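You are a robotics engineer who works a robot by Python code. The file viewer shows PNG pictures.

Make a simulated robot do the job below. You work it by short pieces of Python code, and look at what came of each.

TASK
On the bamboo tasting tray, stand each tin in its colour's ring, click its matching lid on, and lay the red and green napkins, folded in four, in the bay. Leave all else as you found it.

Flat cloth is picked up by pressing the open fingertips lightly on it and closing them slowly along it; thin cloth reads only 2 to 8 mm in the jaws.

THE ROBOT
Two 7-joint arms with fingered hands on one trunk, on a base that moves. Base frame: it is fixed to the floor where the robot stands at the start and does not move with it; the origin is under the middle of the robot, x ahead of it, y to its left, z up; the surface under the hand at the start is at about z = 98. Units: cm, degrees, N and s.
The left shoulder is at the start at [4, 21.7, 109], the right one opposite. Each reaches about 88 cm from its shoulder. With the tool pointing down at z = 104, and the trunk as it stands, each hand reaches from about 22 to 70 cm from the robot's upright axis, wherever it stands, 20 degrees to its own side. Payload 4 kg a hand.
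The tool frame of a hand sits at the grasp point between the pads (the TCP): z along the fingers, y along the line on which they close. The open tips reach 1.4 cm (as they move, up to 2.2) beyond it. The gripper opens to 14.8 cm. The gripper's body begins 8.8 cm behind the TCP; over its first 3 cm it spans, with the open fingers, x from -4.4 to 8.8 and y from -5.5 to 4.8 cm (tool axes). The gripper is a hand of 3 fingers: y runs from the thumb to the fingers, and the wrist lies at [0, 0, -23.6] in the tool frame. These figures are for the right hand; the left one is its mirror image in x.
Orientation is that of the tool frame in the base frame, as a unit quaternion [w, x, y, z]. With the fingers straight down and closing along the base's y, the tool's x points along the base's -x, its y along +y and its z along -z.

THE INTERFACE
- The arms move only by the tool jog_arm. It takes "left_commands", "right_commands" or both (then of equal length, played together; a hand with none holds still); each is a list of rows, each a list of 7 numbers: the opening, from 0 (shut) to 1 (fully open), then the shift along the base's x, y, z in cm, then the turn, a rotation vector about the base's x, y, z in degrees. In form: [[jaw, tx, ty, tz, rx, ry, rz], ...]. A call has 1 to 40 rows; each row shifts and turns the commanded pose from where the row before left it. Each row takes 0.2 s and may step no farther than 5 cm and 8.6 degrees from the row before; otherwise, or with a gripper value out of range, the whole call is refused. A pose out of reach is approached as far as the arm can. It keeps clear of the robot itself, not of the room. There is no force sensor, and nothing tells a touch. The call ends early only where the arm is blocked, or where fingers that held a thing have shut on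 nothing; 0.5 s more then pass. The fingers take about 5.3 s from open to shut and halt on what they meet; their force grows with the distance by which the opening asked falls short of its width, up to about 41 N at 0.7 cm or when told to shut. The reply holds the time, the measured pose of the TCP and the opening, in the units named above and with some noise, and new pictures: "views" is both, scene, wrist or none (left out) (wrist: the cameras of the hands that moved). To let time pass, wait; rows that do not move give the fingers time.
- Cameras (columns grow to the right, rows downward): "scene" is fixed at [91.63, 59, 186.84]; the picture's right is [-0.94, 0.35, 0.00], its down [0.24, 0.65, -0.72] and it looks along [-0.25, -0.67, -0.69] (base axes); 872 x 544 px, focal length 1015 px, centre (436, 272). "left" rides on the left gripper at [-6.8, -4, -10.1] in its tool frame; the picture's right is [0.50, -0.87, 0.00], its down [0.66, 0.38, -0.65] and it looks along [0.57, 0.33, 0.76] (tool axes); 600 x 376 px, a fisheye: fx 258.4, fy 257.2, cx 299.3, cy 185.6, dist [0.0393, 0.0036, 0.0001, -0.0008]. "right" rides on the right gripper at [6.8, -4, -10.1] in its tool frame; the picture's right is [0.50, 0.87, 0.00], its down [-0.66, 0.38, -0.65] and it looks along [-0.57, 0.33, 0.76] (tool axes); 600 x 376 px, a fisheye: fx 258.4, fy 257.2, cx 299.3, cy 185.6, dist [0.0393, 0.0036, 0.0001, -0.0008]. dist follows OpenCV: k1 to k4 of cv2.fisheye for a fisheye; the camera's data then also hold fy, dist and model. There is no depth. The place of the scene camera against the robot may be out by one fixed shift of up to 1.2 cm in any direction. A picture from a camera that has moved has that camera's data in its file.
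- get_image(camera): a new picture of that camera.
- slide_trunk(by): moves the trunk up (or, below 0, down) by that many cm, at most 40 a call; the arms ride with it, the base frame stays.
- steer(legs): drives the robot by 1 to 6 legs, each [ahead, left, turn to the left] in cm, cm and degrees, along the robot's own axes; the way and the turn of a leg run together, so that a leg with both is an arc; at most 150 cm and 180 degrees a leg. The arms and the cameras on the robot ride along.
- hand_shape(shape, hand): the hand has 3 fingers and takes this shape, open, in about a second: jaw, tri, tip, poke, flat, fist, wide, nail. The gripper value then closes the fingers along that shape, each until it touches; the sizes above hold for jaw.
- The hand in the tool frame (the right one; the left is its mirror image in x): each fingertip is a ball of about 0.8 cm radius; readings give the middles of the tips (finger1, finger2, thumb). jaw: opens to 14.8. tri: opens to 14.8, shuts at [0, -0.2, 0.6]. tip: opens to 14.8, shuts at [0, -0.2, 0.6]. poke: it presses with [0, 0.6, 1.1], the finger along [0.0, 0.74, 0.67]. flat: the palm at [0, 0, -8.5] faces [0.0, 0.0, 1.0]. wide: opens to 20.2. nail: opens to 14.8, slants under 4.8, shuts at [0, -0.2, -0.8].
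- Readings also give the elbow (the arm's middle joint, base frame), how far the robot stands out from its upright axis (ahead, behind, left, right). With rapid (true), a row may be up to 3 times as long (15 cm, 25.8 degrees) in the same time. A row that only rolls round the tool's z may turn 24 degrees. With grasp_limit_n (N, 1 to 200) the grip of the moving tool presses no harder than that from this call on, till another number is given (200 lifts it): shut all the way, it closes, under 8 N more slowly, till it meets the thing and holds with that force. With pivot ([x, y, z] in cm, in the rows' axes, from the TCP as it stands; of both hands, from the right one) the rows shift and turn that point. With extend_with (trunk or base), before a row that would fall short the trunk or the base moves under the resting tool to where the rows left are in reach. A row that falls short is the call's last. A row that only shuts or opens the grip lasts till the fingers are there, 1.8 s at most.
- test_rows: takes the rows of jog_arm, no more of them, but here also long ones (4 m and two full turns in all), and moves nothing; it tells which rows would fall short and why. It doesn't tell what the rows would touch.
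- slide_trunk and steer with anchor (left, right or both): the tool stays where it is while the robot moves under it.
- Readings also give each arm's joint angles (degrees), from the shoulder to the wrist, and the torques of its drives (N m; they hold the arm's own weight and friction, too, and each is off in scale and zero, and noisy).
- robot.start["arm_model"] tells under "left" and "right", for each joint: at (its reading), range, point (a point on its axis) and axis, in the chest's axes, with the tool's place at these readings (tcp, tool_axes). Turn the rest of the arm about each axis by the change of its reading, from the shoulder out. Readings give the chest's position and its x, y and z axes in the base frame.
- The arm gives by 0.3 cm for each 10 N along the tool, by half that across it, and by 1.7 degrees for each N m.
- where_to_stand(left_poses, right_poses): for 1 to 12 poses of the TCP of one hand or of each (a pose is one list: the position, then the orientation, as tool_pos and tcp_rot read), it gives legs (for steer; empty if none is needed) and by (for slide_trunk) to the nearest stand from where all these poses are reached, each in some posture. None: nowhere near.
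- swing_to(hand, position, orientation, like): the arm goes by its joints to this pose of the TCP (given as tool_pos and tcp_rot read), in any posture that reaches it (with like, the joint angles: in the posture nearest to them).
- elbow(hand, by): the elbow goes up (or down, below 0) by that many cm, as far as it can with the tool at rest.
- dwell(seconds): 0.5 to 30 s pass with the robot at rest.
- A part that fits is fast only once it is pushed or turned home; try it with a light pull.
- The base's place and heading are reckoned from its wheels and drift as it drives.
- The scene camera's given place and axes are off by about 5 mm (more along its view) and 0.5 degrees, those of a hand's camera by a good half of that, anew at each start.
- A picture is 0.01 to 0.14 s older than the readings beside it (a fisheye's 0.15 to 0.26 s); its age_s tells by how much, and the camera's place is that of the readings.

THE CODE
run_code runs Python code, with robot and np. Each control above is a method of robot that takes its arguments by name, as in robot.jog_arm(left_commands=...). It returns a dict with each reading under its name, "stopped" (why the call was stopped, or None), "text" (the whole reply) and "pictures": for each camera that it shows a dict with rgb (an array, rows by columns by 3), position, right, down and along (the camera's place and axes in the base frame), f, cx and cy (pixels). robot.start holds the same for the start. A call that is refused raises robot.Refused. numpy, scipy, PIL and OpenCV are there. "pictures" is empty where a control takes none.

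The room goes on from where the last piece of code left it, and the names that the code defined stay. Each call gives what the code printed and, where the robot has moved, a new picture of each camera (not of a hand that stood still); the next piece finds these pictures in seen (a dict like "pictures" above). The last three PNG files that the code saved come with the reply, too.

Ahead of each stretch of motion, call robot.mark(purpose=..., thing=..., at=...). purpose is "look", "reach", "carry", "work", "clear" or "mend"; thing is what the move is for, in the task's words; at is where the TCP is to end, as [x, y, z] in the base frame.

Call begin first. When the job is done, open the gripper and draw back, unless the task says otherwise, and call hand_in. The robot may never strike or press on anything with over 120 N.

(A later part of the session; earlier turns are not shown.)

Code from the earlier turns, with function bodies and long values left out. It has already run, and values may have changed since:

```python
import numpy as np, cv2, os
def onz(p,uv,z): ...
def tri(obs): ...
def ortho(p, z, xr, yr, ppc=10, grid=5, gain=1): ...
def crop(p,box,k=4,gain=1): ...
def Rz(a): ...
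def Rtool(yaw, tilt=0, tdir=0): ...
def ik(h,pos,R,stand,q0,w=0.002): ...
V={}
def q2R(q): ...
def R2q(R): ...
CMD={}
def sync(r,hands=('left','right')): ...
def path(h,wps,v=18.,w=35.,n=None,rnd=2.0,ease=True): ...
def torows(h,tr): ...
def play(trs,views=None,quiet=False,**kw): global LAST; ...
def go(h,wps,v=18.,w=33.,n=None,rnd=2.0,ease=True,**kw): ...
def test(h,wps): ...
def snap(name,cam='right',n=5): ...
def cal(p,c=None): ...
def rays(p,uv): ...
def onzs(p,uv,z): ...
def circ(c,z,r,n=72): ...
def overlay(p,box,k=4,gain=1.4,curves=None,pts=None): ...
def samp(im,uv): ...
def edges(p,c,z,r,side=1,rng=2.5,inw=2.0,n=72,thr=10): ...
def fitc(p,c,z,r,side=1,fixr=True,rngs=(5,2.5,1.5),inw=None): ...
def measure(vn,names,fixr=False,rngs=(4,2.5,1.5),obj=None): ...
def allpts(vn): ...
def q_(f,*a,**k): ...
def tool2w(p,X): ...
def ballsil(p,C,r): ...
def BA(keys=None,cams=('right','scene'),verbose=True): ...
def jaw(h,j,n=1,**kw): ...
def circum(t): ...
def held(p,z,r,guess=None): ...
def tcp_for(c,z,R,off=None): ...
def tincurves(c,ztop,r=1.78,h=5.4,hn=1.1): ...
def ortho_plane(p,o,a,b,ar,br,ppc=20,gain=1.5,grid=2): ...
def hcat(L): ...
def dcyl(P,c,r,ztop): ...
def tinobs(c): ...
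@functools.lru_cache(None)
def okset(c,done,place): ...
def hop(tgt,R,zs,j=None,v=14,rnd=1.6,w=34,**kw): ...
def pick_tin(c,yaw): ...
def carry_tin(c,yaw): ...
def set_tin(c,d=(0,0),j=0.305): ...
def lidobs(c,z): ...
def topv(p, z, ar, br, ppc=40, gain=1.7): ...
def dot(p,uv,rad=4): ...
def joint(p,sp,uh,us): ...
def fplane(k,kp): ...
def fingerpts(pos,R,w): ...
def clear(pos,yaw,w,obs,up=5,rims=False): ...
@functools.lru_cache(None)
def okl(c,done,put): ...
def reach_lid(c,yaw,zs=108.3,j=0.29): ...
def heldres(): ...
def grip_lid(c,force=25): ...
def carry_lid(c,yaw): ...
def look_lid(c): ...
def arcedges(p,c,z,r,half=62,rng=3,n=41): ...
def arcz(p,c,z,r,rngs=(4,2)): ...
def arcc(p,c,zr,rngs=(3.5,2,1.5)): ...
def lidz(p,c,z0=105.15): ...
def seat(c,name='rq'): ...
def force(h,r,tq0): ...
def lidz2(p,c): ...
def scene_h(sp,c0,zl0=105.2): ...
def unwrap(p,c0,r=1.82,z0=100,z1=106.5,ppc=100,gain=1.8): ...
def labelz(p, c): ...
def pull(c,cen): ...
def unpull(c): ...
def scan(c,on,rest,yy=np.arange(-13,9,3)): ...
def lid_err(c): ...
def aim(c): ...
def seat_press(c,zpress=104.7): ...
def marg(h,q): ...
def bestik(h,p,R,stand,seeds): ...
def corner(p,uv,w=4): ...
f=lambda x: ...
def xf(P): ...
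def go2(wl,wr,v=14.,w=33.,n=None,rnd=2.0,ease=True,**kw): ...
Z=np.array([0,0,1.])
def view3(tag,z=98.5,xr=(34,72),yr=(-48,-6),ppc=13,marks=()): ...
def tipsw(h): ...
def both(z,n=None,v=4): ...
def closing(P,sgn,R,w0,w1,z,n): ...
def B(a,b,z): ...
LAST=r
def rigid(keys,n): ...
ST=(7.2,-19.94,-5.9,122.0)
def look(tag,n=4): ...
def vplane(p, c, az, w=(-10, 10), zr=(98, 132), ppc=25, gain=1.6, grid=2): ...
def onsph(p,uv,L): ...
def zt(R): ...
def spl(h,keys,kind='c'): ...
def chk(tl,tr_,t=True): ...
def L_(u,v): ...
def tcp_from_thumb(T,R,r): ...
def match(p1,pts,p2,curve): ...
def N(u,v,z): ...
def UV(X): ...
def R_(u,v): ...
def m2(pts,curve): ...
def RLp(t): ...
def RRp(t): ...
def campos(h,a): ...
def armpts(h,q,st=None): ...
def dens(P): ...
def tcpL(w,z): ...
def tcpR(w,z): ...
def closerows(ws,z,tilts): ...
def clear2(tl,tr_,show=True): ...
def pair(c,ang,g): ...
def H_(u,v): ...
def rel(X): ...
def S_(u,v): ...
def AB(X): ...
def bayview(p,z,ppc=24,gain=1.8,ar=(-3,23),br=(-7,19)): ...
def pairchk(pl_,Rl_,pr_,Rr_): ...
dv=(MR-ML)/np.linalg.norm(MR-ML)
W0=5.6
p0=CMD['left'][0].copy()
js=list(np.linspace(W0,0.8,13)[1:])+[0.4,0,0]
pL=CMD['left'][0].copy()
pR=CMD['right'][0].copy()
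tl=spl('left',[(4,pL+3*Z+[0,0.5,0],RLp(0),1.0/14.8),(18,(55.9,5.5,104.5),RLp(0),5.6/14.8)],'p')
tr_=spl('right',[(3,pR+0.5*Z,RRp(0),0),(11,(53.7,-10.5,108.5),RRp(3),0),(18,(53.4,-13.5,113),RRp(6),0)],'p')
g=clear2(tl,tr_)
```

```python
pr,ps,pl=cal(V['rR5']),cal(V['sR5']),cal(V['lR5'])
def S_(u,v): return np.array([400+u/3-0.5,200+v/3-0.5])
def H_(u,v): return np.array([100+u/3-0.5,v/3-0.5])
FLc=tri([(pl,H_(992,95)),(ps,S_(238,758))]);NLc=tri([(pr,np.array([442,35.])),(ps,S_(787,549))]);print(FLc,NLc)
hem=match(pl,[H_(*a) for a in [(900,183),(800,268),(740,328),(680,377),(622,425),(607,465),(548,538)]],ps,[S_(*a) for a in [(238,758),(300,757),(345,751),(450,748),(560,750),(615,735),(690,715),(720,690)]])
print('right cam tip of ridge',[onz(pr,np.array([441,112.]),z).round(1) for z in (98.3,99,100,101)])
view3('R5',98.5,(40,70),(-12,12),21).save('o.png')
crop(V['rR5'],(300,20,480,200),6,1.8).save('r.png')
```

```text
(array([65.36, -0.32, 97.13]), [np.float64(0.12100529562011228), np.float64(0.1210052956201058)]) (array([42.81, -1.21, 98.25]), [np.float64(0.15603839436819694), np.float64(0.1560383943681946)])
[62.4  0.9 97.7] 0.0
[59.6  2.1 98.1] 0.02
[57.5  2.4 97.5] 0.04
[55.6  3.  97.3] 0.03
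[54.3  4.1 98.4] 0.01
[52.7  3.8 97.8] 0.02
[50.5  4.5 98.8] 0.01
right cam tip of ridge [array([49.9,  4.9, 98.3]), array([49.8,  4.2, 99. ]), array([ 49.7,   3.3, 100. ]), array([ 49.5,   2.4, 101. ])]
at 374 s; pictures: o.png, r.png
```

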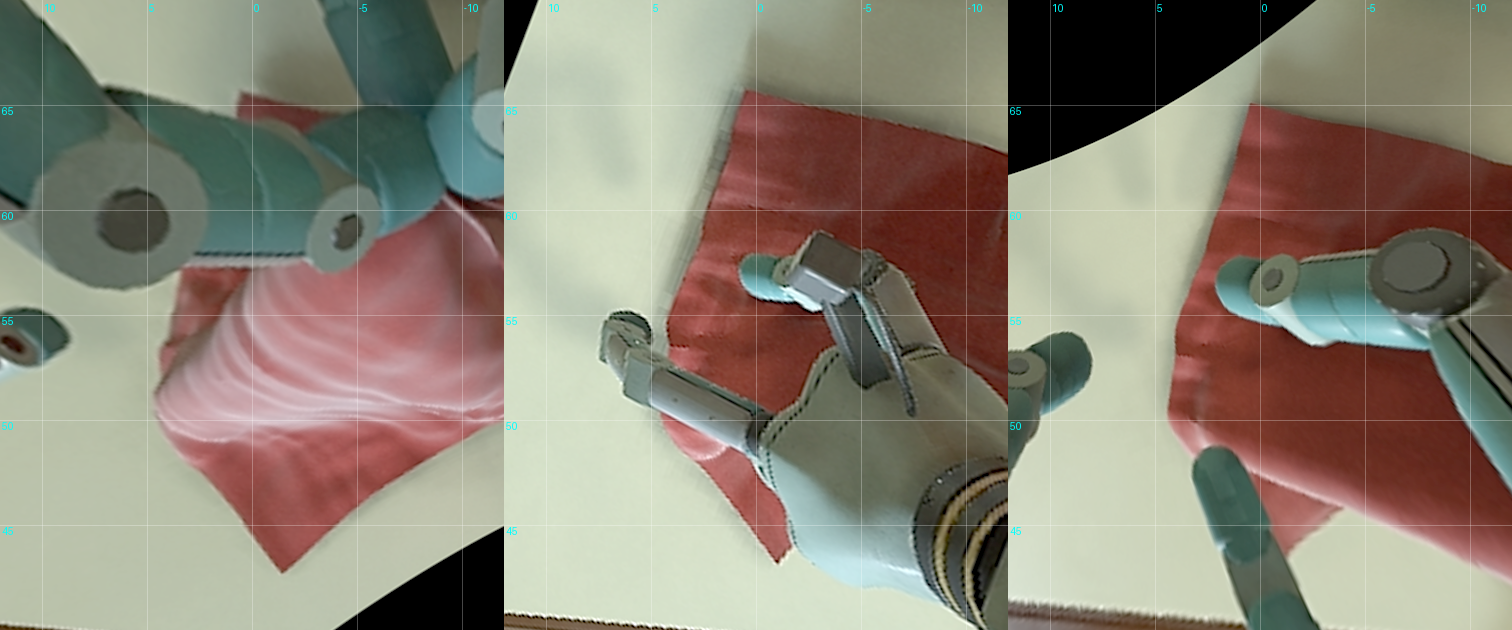

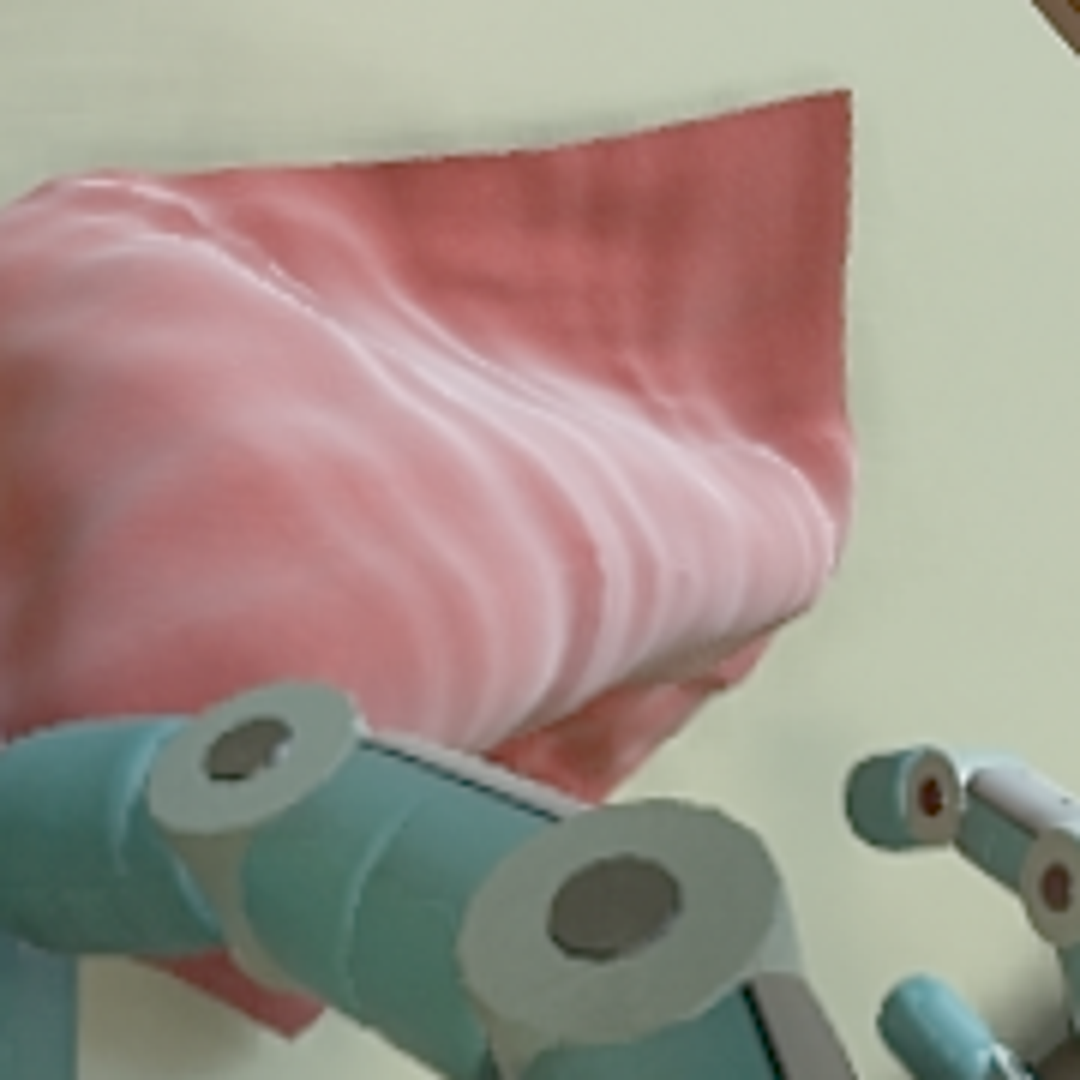

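```python
AZ=-100;dv=np.array([np.cos(np.radians(AZ)),np.sin(np.radians(AZ)),0]);ML=np.array([53.4,4.1,0]);PL=ML+2.2*dv+np.array([0.1,0.2,0]);W0=4.6
tl=spl('left',[(5,tcpL(W0,102),RLp(0.5),W0/14.8),(10,tcpL(W0,99.15),RLp(0.5),W0/14.8)],'p')
robot.mark(purpose="reach",thing="red napkin",at=tcpL(W0,99.15).tolist())
play({'left':tl})
print(tipsw('left').round(2))
look('R6',3)
hcat([crop(V['lR6'],(150,20,500,280),3,2.0),ortho(cal(V['lR6']),98.4,(42,68),(-6,12),30,gain=1.8)]).save('o.png')
```

```text
t 375.8 left pos [53.25, 3.51, 99.51] err [-0.14 -0.15  0.36] rot [-0.08 -0.22  0.06] w 4.62 q [ 103   55 -106  117 -116   98   -4] tq [12.24, -2.43, 3.63, -0.27, -0.23, -0.2, 0.04]
[[53.74  6.63 98.85]
 [50.41  2.37 98.92]
 [55.58  1.49 98.9 ]]
at 376 s; pictures: scene, left, o.png
```

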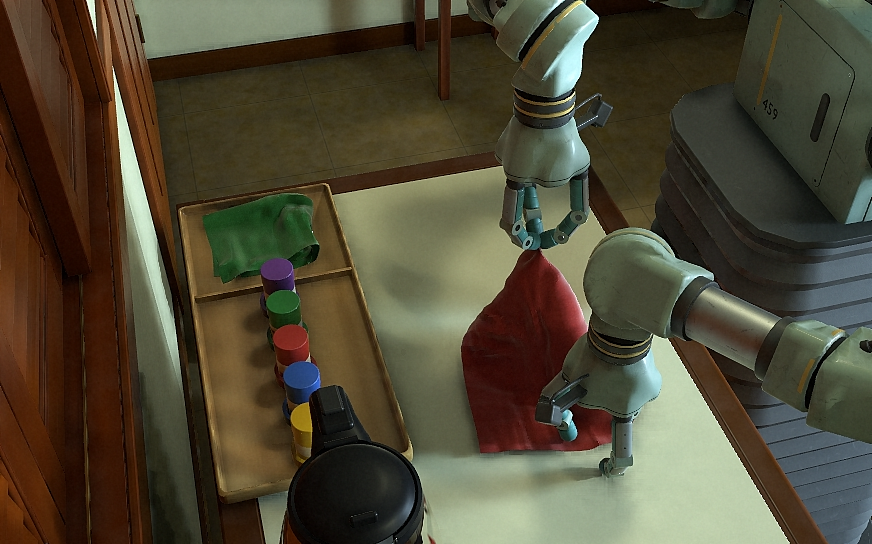

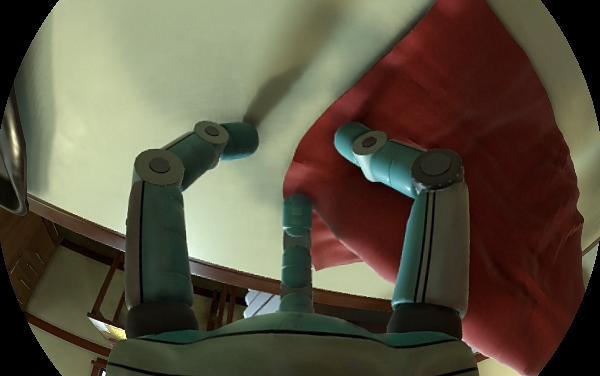

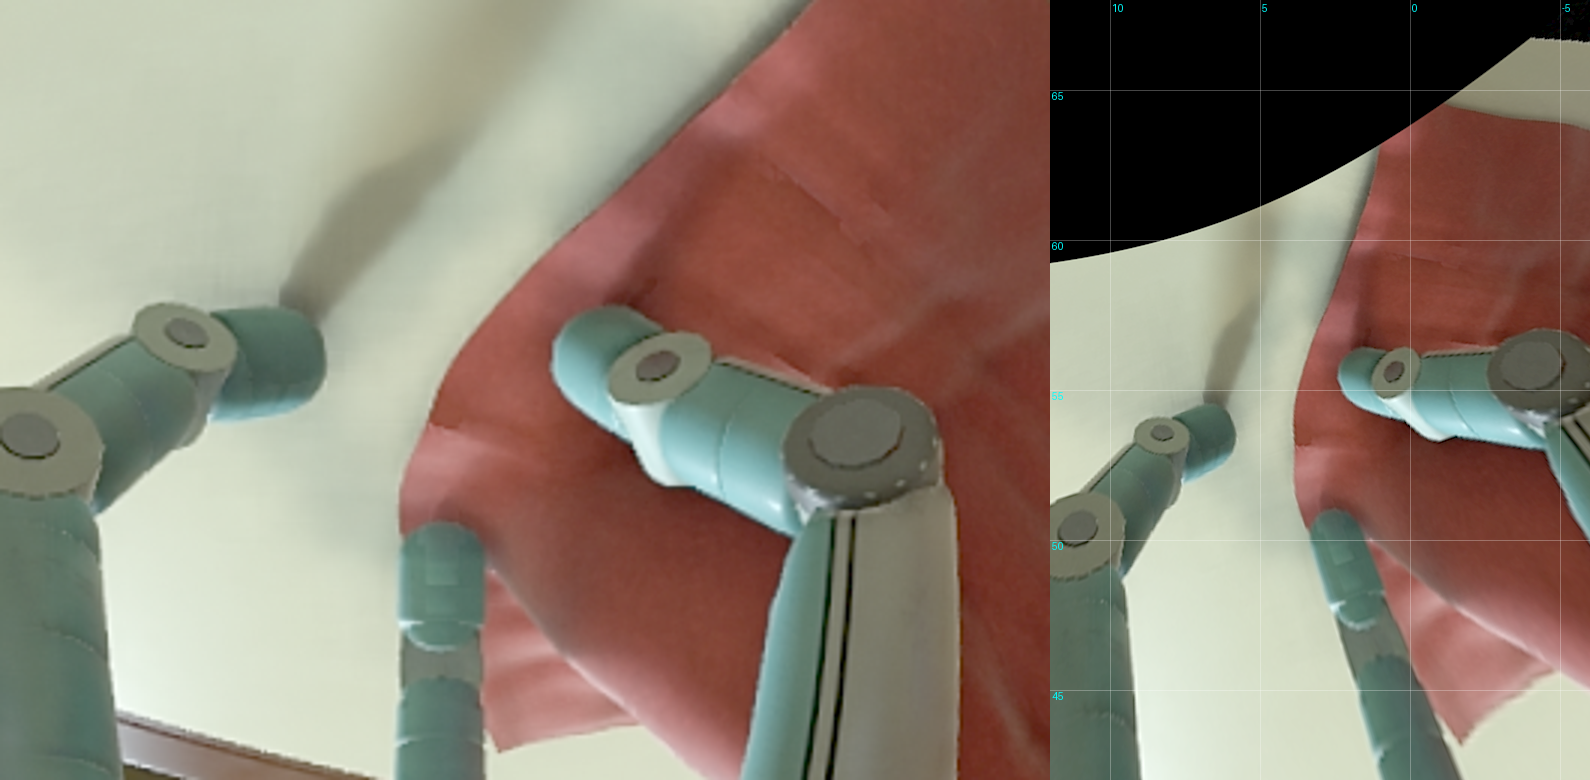

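```python
ws=list(np.linspace(W0,1.2,10)[1:])+[1.2,1.2,1.2]; js=list(np.linspace(W0,0.8,10)[1:])+[0.4,0,0]
robot.mark(purpose="work",thing="red napkin",at=tcpL(1.2,99.15).tolist())
play({'left':[(tcpL(w,99.15),RLp(0.5),j/14.8) for w,j in zip(ws,js)]})
print(LAST['left_width'],LAST['right_width'],tipsw('left').round(2))
look('R7',2)
hcat([crop(V['lR7'],(150,20,500,280),3,2.0),ortho(cal(V['lR7']),98.4,(42,68),(-6,12),30,gain=1.8)]).save('o.png')
```

```text
t 377.4 left pos [53.25, 3.41, 99.54] err [0.01 0.59 0.39] rot [-0.33 -0.22  0.06] w 4.3 q [ 103   55 -105  117 -116   98   -4] tq [13.19, -2.89, 4.1, -0.36, -0.1, 0.04, 0.0]
STOPPED stopped in row 1 (left hand): the held thing left the tool; the commanded pose is now the measured one
time: 377.4
left_tool_pos: [53.25, 3.41, 99.54]
left_tcp_rot: [-0.002, -0.423, 0.906, -0.007]
left_width: 4.3
left_shape: jaw
left_fingertips: [[-2.59, 1.43, 0.6], [2.63, 1.52, 0.66], [0.0, -3.0, 0.57]]
left_joint angles: [103.2, 55.3, -105.4, 116.7, -115.5, 98.4, -4.2]
left_joint torques: [13.19, -2.89, 4.1, -0.36, -0.1, 0.04, 0.0]
left_elbow: [38.6, 27.5, 126.7]
right_tool_pos: [53.37, -13.84, 113.01]
right_tcp_rot: [0.001, 0.057, 0.997, 0.052]
right_width: 1.44
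right_shape: jaw
right_fingertips: [[0.61, 0.39, 0.22], [-0.6, 0.22, 0.19], [-0.01, -0.88, 0.3]]
right_joint angles: [98.0, -0.6, -73.4, 83.0, -128.1, 126.4, 131.8]
right_joint torques: [17.0, 1.34, 6.27, -0.65, 0.19, 0.07, -0.07]
right_elbow: [45.0, -41.9, 128.2]
left joints allow a turn about the tool's z of: [170.0, -210.0]
trunk travel left (down, up): [-39.3, 11.3]
robot x, y, heading: [7.2, -19.94, -5.9]
stands out: [54.0, 28.0, 57.0, 28.0]
chest position: [7.57, -19.5, 122.13]
chest axes: [[0.9951, -0.0992, -0.0044], [0.0991, 0.9951, -0.0016], [0.0045, 0.0012, 1.0]]
stopped in row 1 (left hand): the held thing left the tool; the commanded pose is now the measured one
Traceback (most recent call last):
  File "code151", line 4, in <module>
    play({'left':[(tcpL(w,99.15),RLp(0.5),j/14.8) for w,j in zip(ws,js)]})
    ~~~~^^^^^^^^^^^^^^^^^^^^^^^^^^^^^^^^^^^^^^^^^^^^^^^^^^^^^^^^^^^^^^^^^^
  File "code10", line 48, in play
    if r['stopped']: print('STOPPED',r['stopped']); print(r['text']); raise RuntimeError('stopped')
                                                                      ^^^^^^^^^^^^^^^^^^^^^^^^^^^^^
RuntimeError: stopped
at 378 s; pictures: scene, left
```

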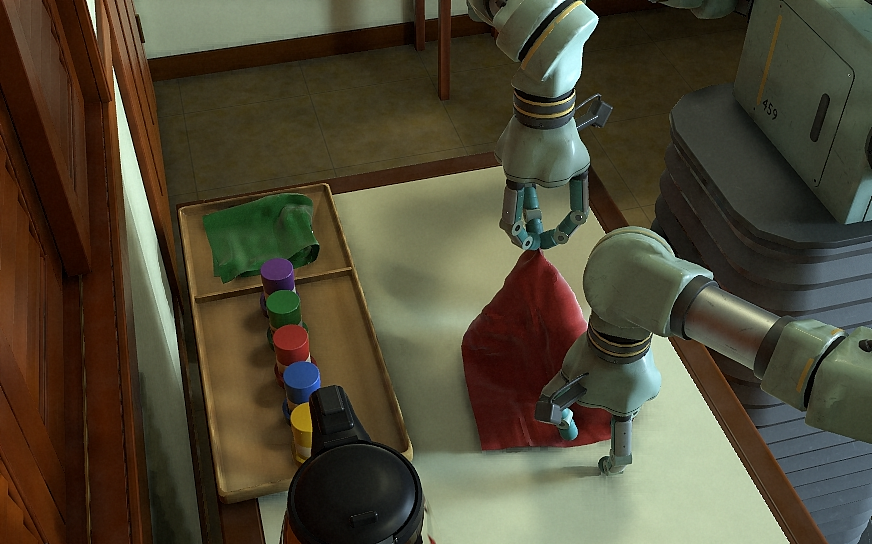

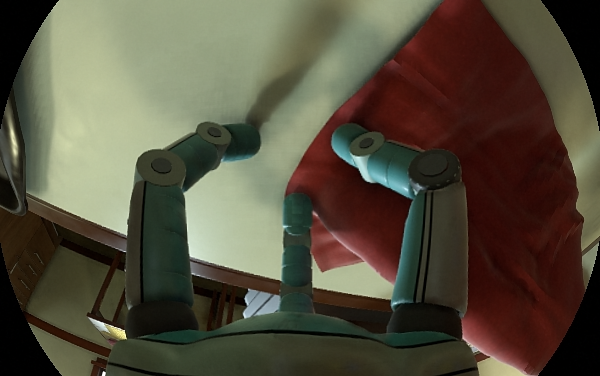

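```python
sync(LAST,('left',));CMD['left'][2]=4.3/14.8
p0=CMD['left'][0].copy()
ws=[4.3]+list(np.linspace(4.3,1.2,9)[1:])+[1.2,1.2,1.2]; js=[4.3]+list(np.linspace(4.3,0.8,9)[1:])+[0.4,0,0]
try: play({'left':[(np.r_[(p0+((4.3-w)/4+0.15)*dv)[:2],99.17],RLp(0.5),j/14.8) for w,j in zip(ws,js)]})
except RuntimeError: sync(LAST,('left',))
print(LAST['left_width'],LAST['right_width'],tipsw('left').round(2))
look('R7',2)
hcat([crop(V['lR7'],(150,20,500,280),3,2.0),ortho(cal(V['lR7']),98.4,(42,68),(-6,12),30,gain=1.8)]).save('o.png')
```

```text
t 380.7 left pos [53.15, 2.48, 99.23] err [ 0.06 -0.02  0.06] rot [-0.18 -0.27  0.16] w 1.26 q [ 102   54 -105  117 -116   98   -2] tq [12.98, -2.52, 3.74, 0.29, -0.02, -0.07, 0.0]
1.26 1.44 [[53.48  3.1  99.03]
 [52.34  2.22 98.98]
 [53.76  1.99 98.93]]
at 381 s; pictures: scene, left, o.png
```

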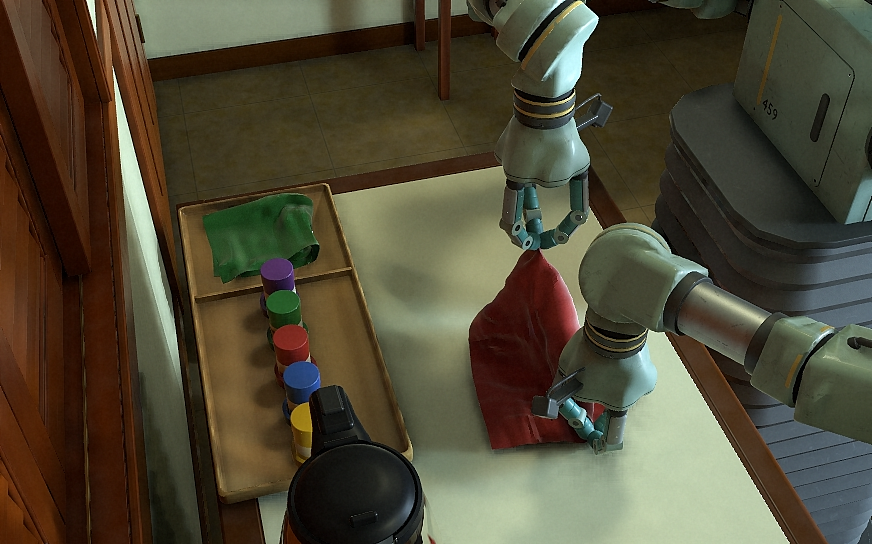

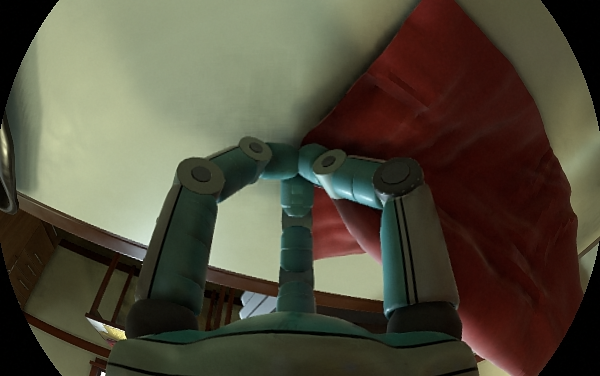

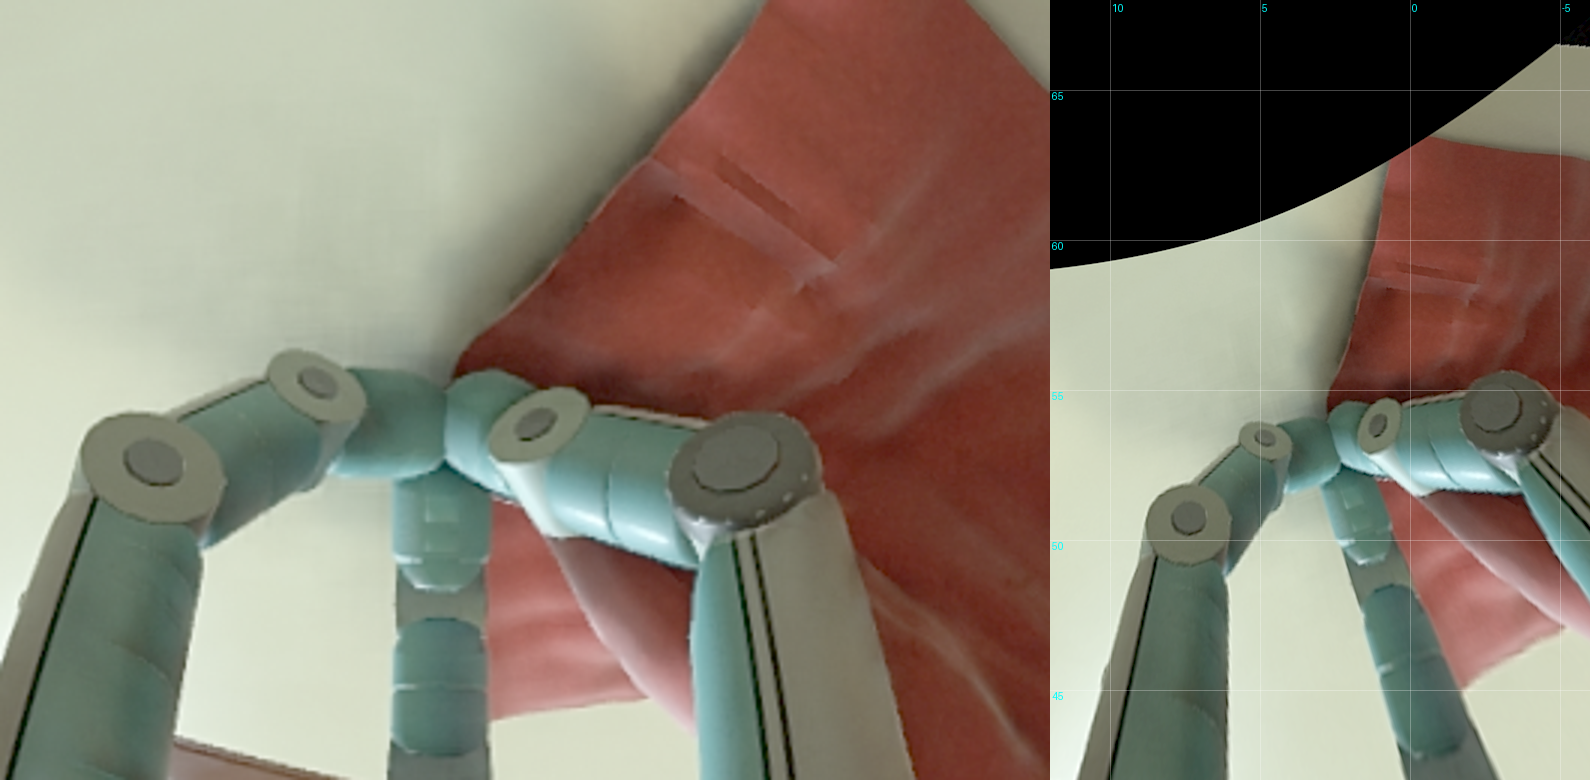

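```python
G=22.0
keys=[(10,(53.2,-6.2),0,21.8,110.5,113.2),(17,(53,-9.5),24,G,113.4,113.4),(25,(52.6,-14),60,G,113.5,113.5),(33,(52.4,-16.8),84,22.3,113.2,113.2)]
kl=[];kr=[]
for t,c,ang,g,zl,zr in keys:
    a,b=pair((c[0],c[1],0),ang,np.sqrt(g*g-(zl-zr)**2));kl.append((t,a+zl*Z,Rtool(54+ang+6,0),0));kr.append((t,b+zr*Z,Rtool(-6+ang+6,6,ang+90-ang*0-ang*1.0 if ang<1 else 90-ang),0))
kl[0]=(10,kl[0][1],Rtool(56,0),0);kr[0]=(10,kr[0][1],Rtool(-3,6,85),0)
tl=spl('left',kl,'c');tr_=spl('right',kr,'c')
chk(tl,tr_);g=clear2(tl,tr_);print(np.round([a[0] for a in tl[:12]],1))
```

```text
gap [21.1 21.  20.8 20.7 20.7 20.7 20.9 21.2 21.5 21.8 22.  22.1 22.1 22.1 22.1 22.  22.  21.9 21.9 21.9 21.9 22.  22.  22.  22.  22.  22.  22.1 22.1 22.2 22.3
 22.3 22.3]
left max step 1.54 4.6 min z 99.39
right max step 0.78 4.6 min z 113.0
every row is in reach
left fingertips at the last pose, as now bent (base frame): [[40.6, -15.4, 112.8], [41.7, -16.4, 112.8], [41.8, -15.0, 112.7]]
right fingertips at the last pose, as now bent (base frame): [[63.0, -18.9, 113.0], [63.3, -17.7, 113.1], [64.3, -18.4, 113.1]]
arm gap 18.2 margins [16. 19.] err 0.0 end [ 108.   26.  -81.  125. -105.  116.  122.] [ 107.   -4.  -91.   60. -116.  114.   26.]
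[[ 53.1   2.6  99.4]
 [ 53.2   2.8 100. ]
 [ 53.3   3.  101. ]
 [ 53.5   3.3 102.2]
 [ 53.6   3.7 103.5]
 [ 53.7   4.  105. ]
 [ 53.7   4.3 106.5]
 [ 53.6   4.5 108. ]
 [ 53.5   4.6 109.3]
 [ 53.2   4.6 110.5]
 [ 52.8   4.4 111.4]
 [ 52.3   4.1 112.1]]
at 381 s; pictures: scene
```

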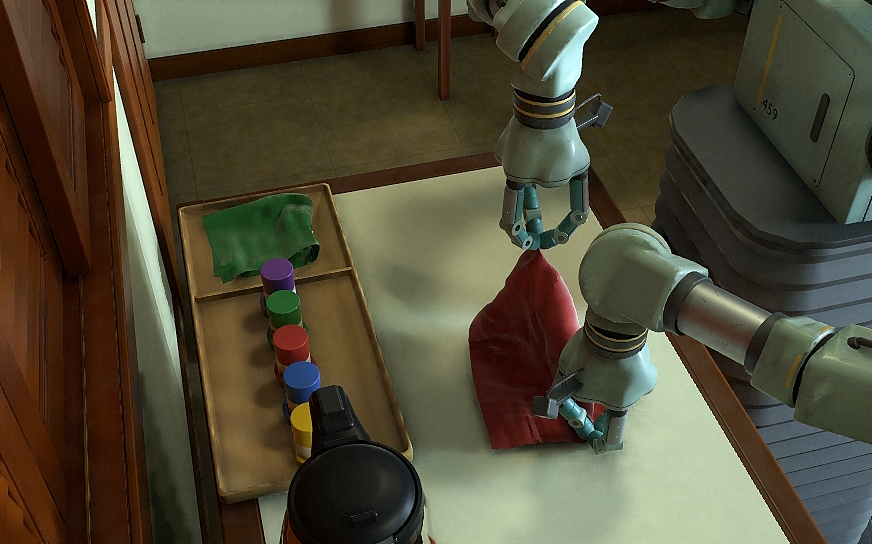

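```python
robot.mark(purpose="work",thing="red napkin",at=tl[-1][0].tolist())
try: play({'left':tl,'right':tr_})
except RuntimeError: sync(LAST)
look('R8',3)
crop(V['sR8'],(380,130,700,390),4,1.9).save('s.png')
hcat([crop(V['lR8'],(100,0,550,300),2,2.0),crop(V['rR8'],(50,0,500,300),2,2.0)]).save('o.png')
```

```text
t 387.7 left pos [41.37, -15.67, 113.1] err [ 0.06 -0.04 -0.1 ] rot [ 0.14  0.44 -0.  ] w 1.23 q [ 108   26  -80  125 -105  116  123] tq [14.74, -0.58, 4.19, -2.42, -0.05, -0.01, 0.04]
t 387.7 right pos [63.47, -18.32, 113.24] err [-0.02 -0.35  0.04] rot [-0.05  0.01  0.15] w 1.29 q [ 108   -2  -92   62 -115  113   28] tq [17.8, 3.18, 5.55, -2.36, 0.04, -0.21, -0.14]
at 388 s; pictures: scene, right, left, s.png, o.png
```

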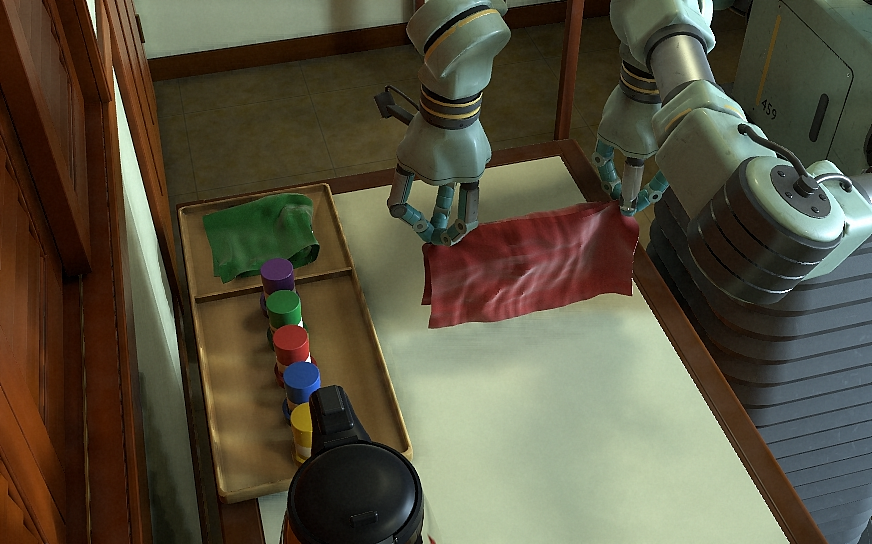

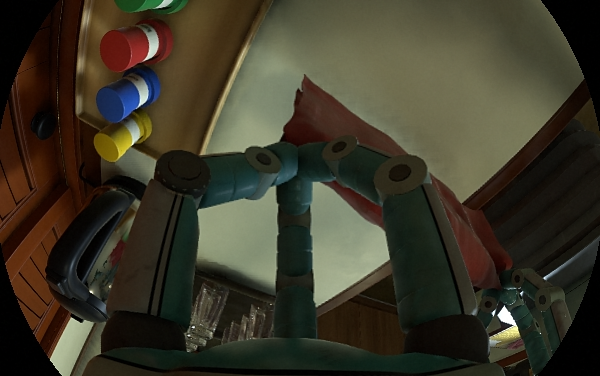

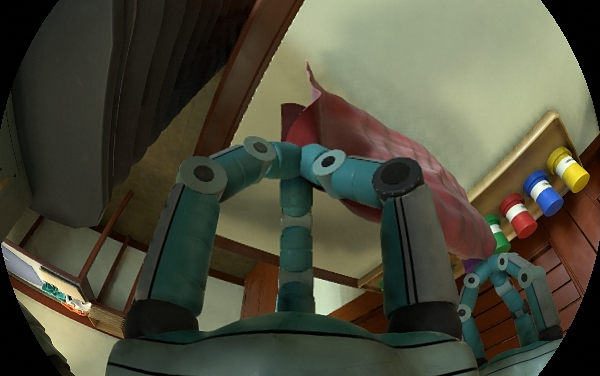

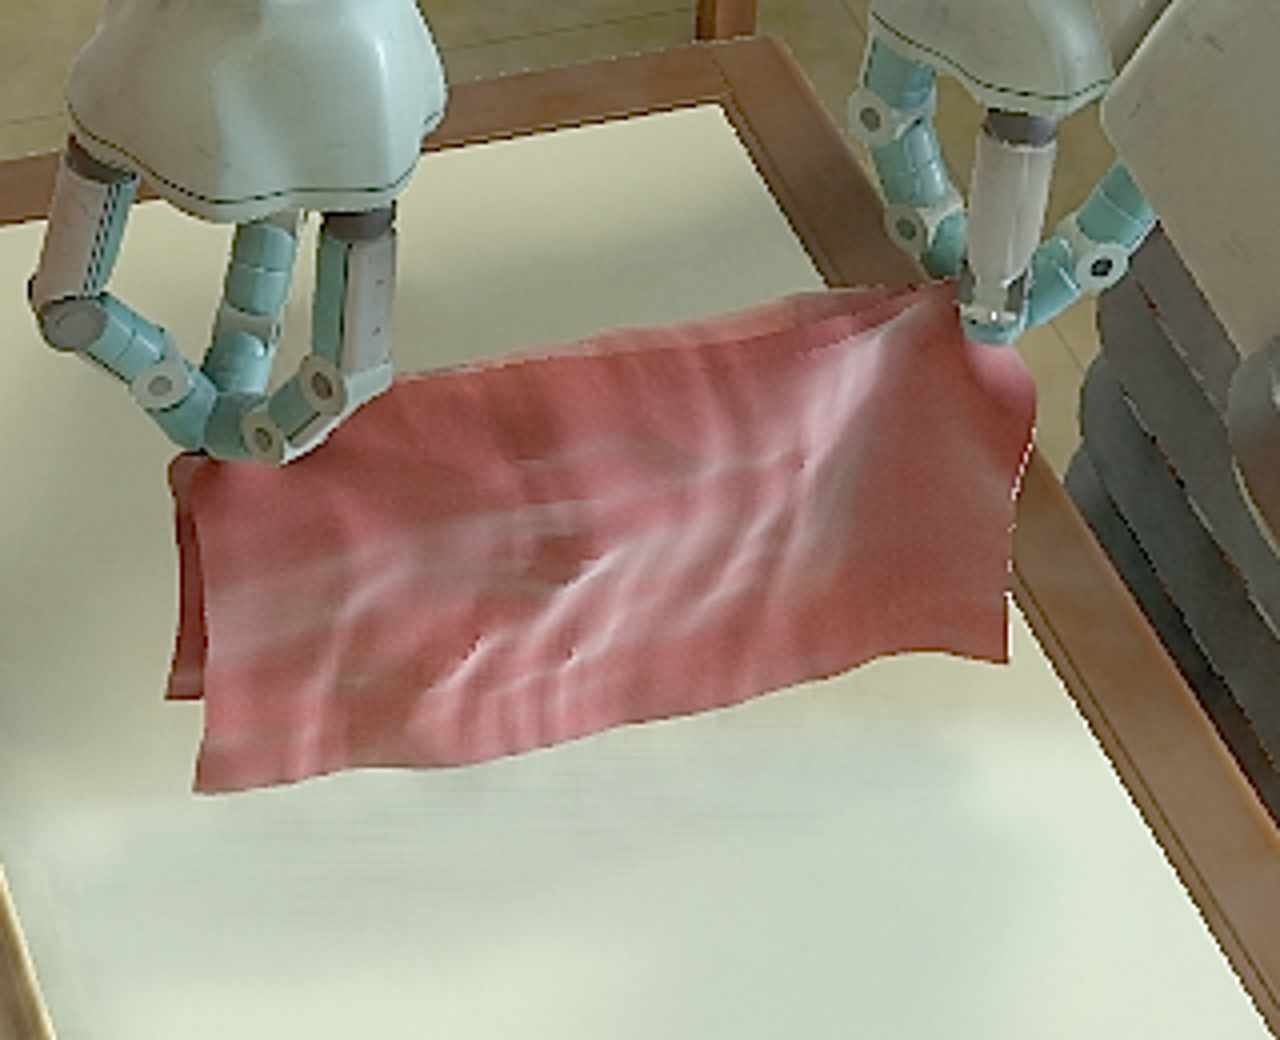

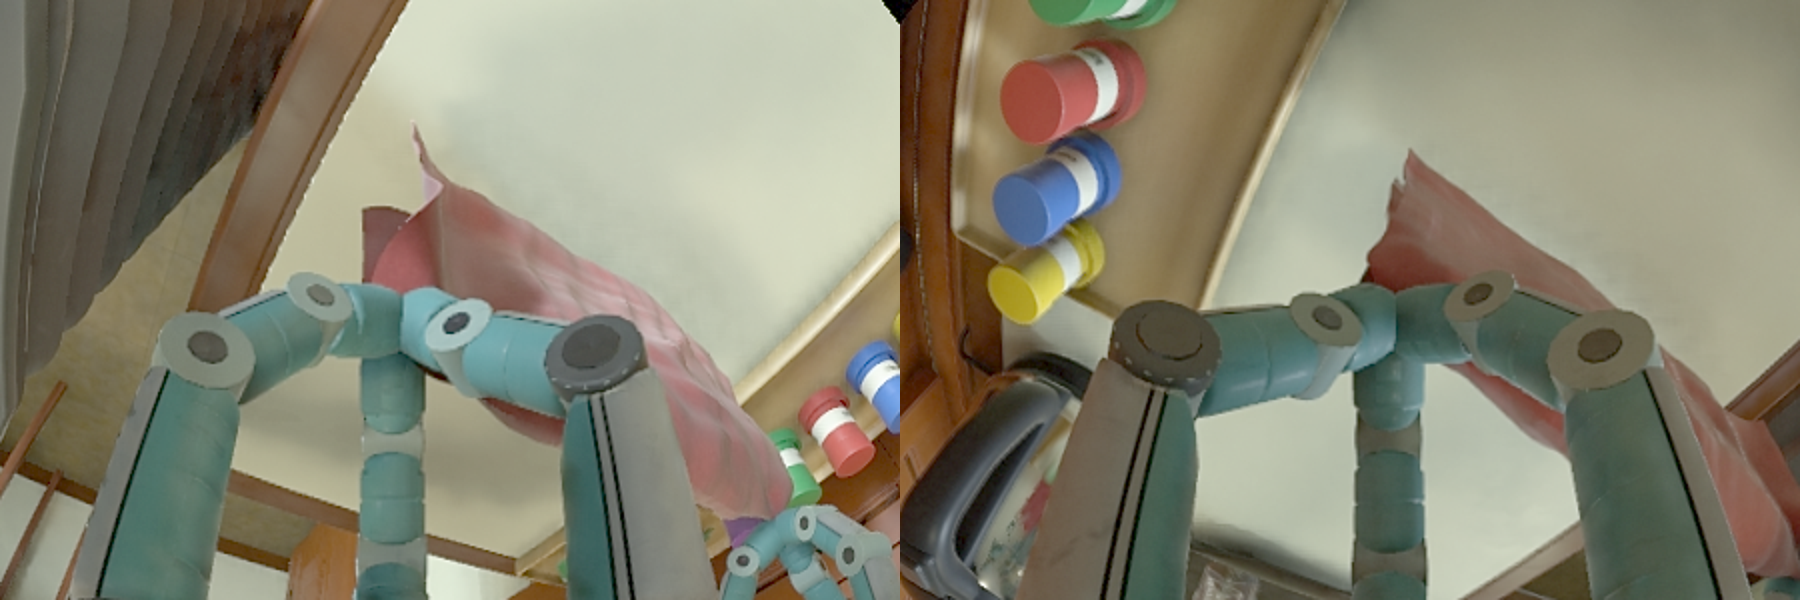

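```python
import inspect
print(CMD)
from PIL import Image
for k in ['sR8','rR8','lR8']:
    Image.fromarray(V[k]['rgb']).save(f'/tmp/{k}.png')
```

```text
{'left': [array([ 41.31, -15.63, 113.2 ]), array([[ 0.81, -0.59, -0.  ],
       [-0.59, -0.81,  0.  ],
       [-0.  ,  0.  , -1.  ]]), 0.0], 'right': [array([ 63.49, -17.97, 113.2 ]), array([[-0.1 , -0.99,  0.1 ],
       [-0.99,  0.11,  0.01],
       [-0.02, -0.1 , -0.99]]), 0.0]}
at 388 s; pictures: sR8.png, rR8.png, lR8.png
```

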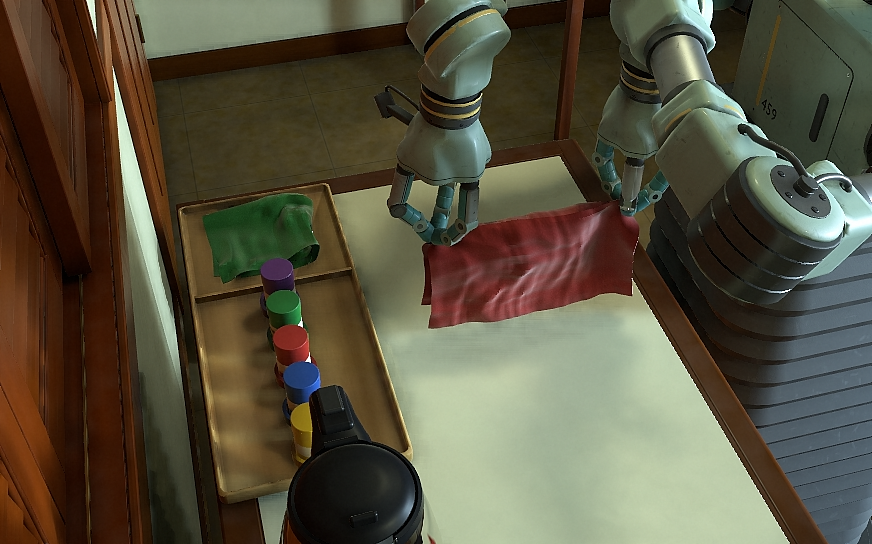

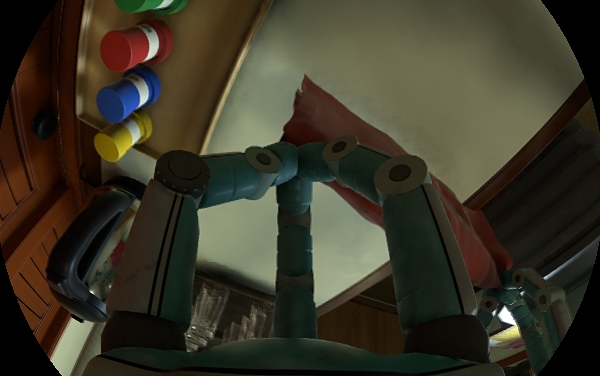

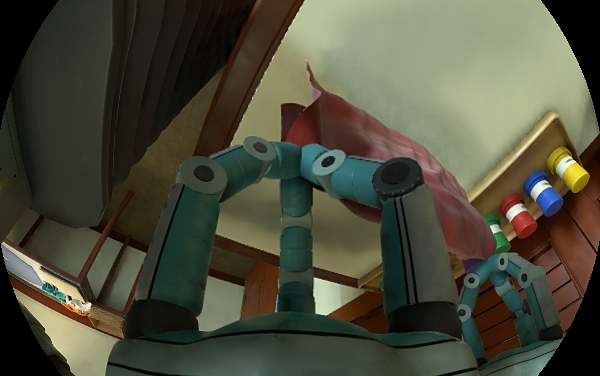

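```python
crop(V['sR8'],(400,180,670,345),4,1.6).save('/tmp/a.png')
hcat([crop(V['rR8'],(260,50,380,170),4,1.8),crop(V['rR8'],(420,170,540,310),4,1.8)]).save('/tmp/b.png')
hcat([crop(V['lR8'],(260,40,380,170),4,1.8),crop(V['lR8'],(410,160,530,280),4,1.8)]).save('/tmp/c.png')
```

```text
at 388 s; pictures: a.png, b.png, c.png
```

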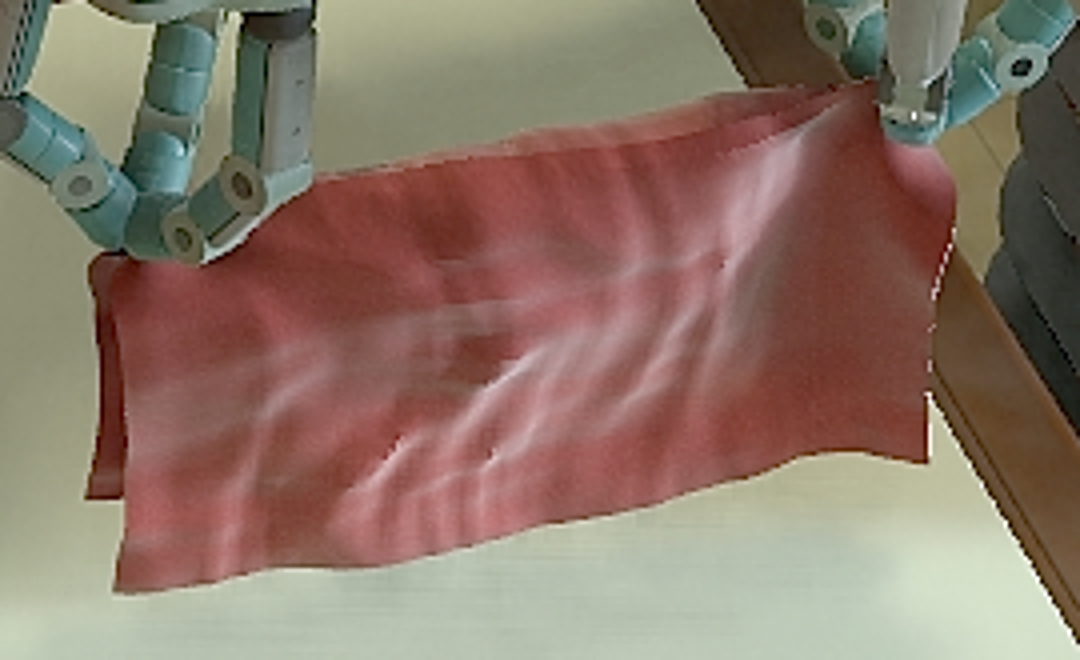

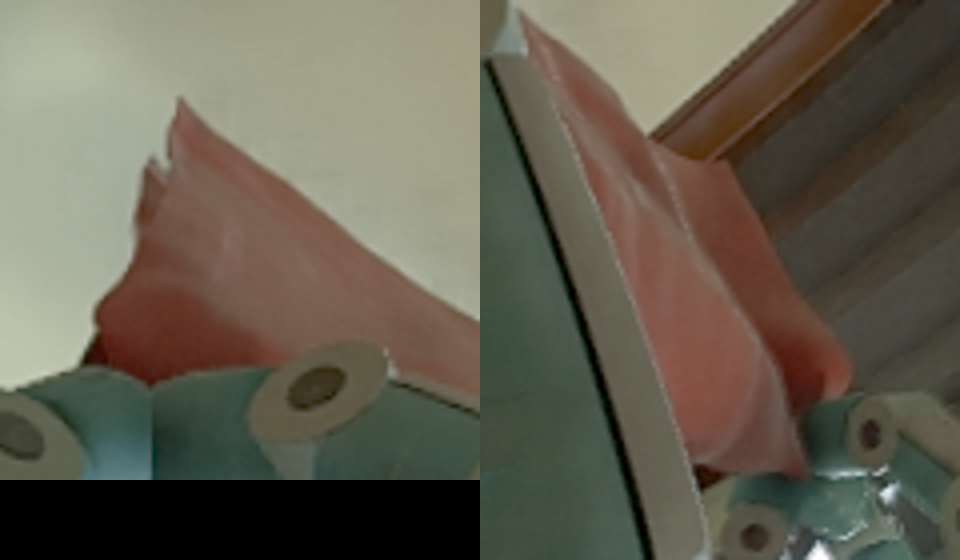

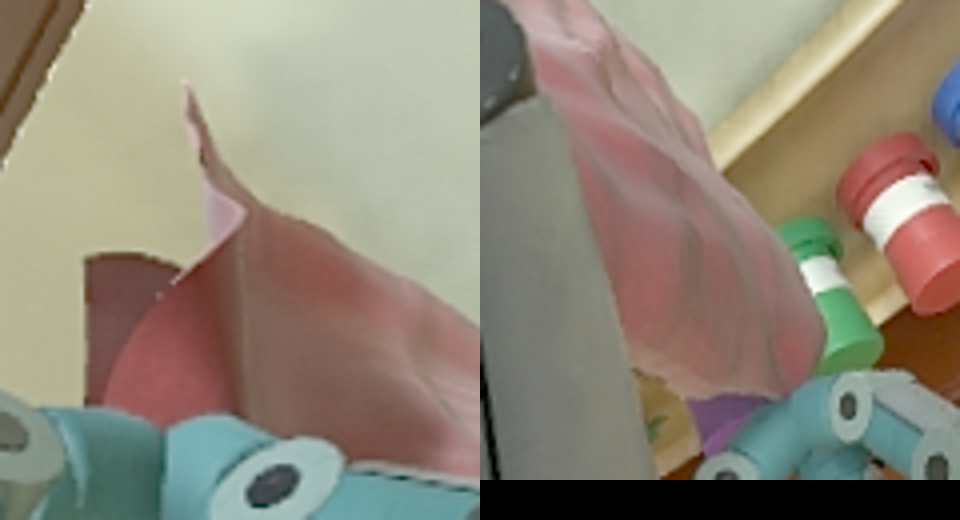

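```python
S,Rr,Ll=[cal(V[k+'R8']) for k in 'srl']
sc=lambda u,v:(400+u/4-0.4,180+v/4-0.4)
print('far back(-y)',tri([(S,sc(85,498)),(Rr,(260+180/4-.4,50+96/4-.4))]))
print('far front(+y)',tri([(S,sc(113,592)),(Rr,(260+152/4-.4,50+157/4-.4))]))
print('far front(+y) L',tri([(S,sc(113,592)),(Ll,(410+(826-480)/4-.4,160+335/4-.4))]))
print('near front',tri([(S,sc(929,463)),(Ll,(260+184/4-.4,40+80/4-.4))]))
print('near back',tri([(Rr,(420+(728-480)/4-.4,170+160/4-.4)),(Ll,(260+85/4-.4,40+257/4-.4))]))
print(tipsw('left'),tipsw('right'))
```

```text
far back(-y) (array([ 64.8 , -19.6 , 101.11]), [np.float64(0.08286350654620521), np.float64(0.08286350654618077)])
far front(+y) (array([ 64.72, -17.44,  99.26]), [np.float64(0.10554965981348483), np.float64(0.10554965981346323)])
far front(+y) L (array([ 66.75, -15.48, 107.  ]), [np.float64(3.610215134790382), np.float64(3.6102151347903937)])
near front (array([ 40.71, -13.02, 100.19]), [np.float64(0.09734152773879008), np.float64(0.09734152773879508)])
near back (array([ 40.1 , -16.79, 103.16]), [np.float64(0.06565920086416314), np.float64(0.06565920086415789)])
[[ 40.86 -15.32 112.97]
 [ 41.68 -16.46 112.85]
 [ 41.81 -15.03 112.79]] [[ 63.16 -18.68 113.1 ]
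 [ 63.35 -17.79 113.11]
 [ 64.01 -18.42 113.15]]
at 388 s; pictures: none, as the robot has not moved
```

```python
pL0,RL0,_=CMD['left'];pR0,RR0,_=CMD['right']
ul=np.array([0.119,0.993,0])
def key(p0,s,z): 
    p=p0+s*ul; p[2]=z; return p
kl=[(4,key(pL0,0.9,111.3)),(8,key(pL0,4.0,108.7)),(12,key(pL0,8.2,105.3)),(18,key(pL0,11.9,101.8))]
kr=[(4,key(pR0,0.9,112.1)),(8,key(pR0,4.0,109.4)),(12,key(pR0,8.2,105.8)),(18,key(pR0,11.9,102.0))]
tl=spl('left',kl);tr_=spl('right',kr)
chk(tl,tr_);clear2(tl,tr_)
# later pinch poses
AZ0=AZ;print('AZ',AZ,dv,ST)
AZ=-97
for t in (0,14):
    for h,p,R in (('left',np.array([53.7,-6,100]),RLp(t)),('right',np.array([52.6,-14.5,100]),RRp(t))):
        q,e=ik(h,p,R,ST,np.array(LAST[h+'_joint angles']));print(t,h,q.round(),round(e,2),marg(h,q))
```

```text
gap [22.3 22.3 22.3 22.3 22.3 22.3 22.3 22.3 22.3 22.3 22.3 22.3 22.3 22.3 22.3 22.3 22.3 22.3]
left max step 1.39 0.0 min z 101.8
right max step 1.41 0.0 min z 102.0
right hand would fall short: row 17 (row 17: joint 2 at its end (1 is at the shoulder); short by 0.7 cm and 1.0 degrees; no clear posture reaches the last pose from here; it does with the base 10.0 cm ahead and 0.0 to the left; it does with the tool turned by [-2.0, -15.0, 0.0] degrees about the base axes; with extend_with the robot looks for a place from which the rows are in reach)
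left fingertips at the last pose, as now bent (base frame): [[42.3, -3.5, 101.5], [43.1, -4.6, 101.4], [43.2, -3.2, 101.3]]
right fingertips at the last pose, as now bent (base frame): [[64.5, -6.9, 101.9], [64.7, -6.0, 101.9], [65.4, -6.6, 102.0]]
arm gap 17.5 margins [6. 2.] err 1.2 end [  97.   49.  -91.  138. -118.  108.  114.] [  94.  -21.  -90.   41. -124.  103.   30.]
AZ -100 [-0.17 -0.98  0.  ] (7.2, -19.94, -5.9, 122.0)
0 left [ 103.   41. -106.  114. -112.   95.   11.] 0.0 30.403427528244293
0 right [  81.   -3.  -76.   86. -147.  131.  130.] 0.0 16.76607231403355
14 left [  95.   50.  -95.  113. -107.   89.    5.] 0.0 30.5161691714506
14 right [  72.    3.  -65.   96. -150.  125.  132.] 0.0 14.114116458411274
at 388 s; pictures: scene
```

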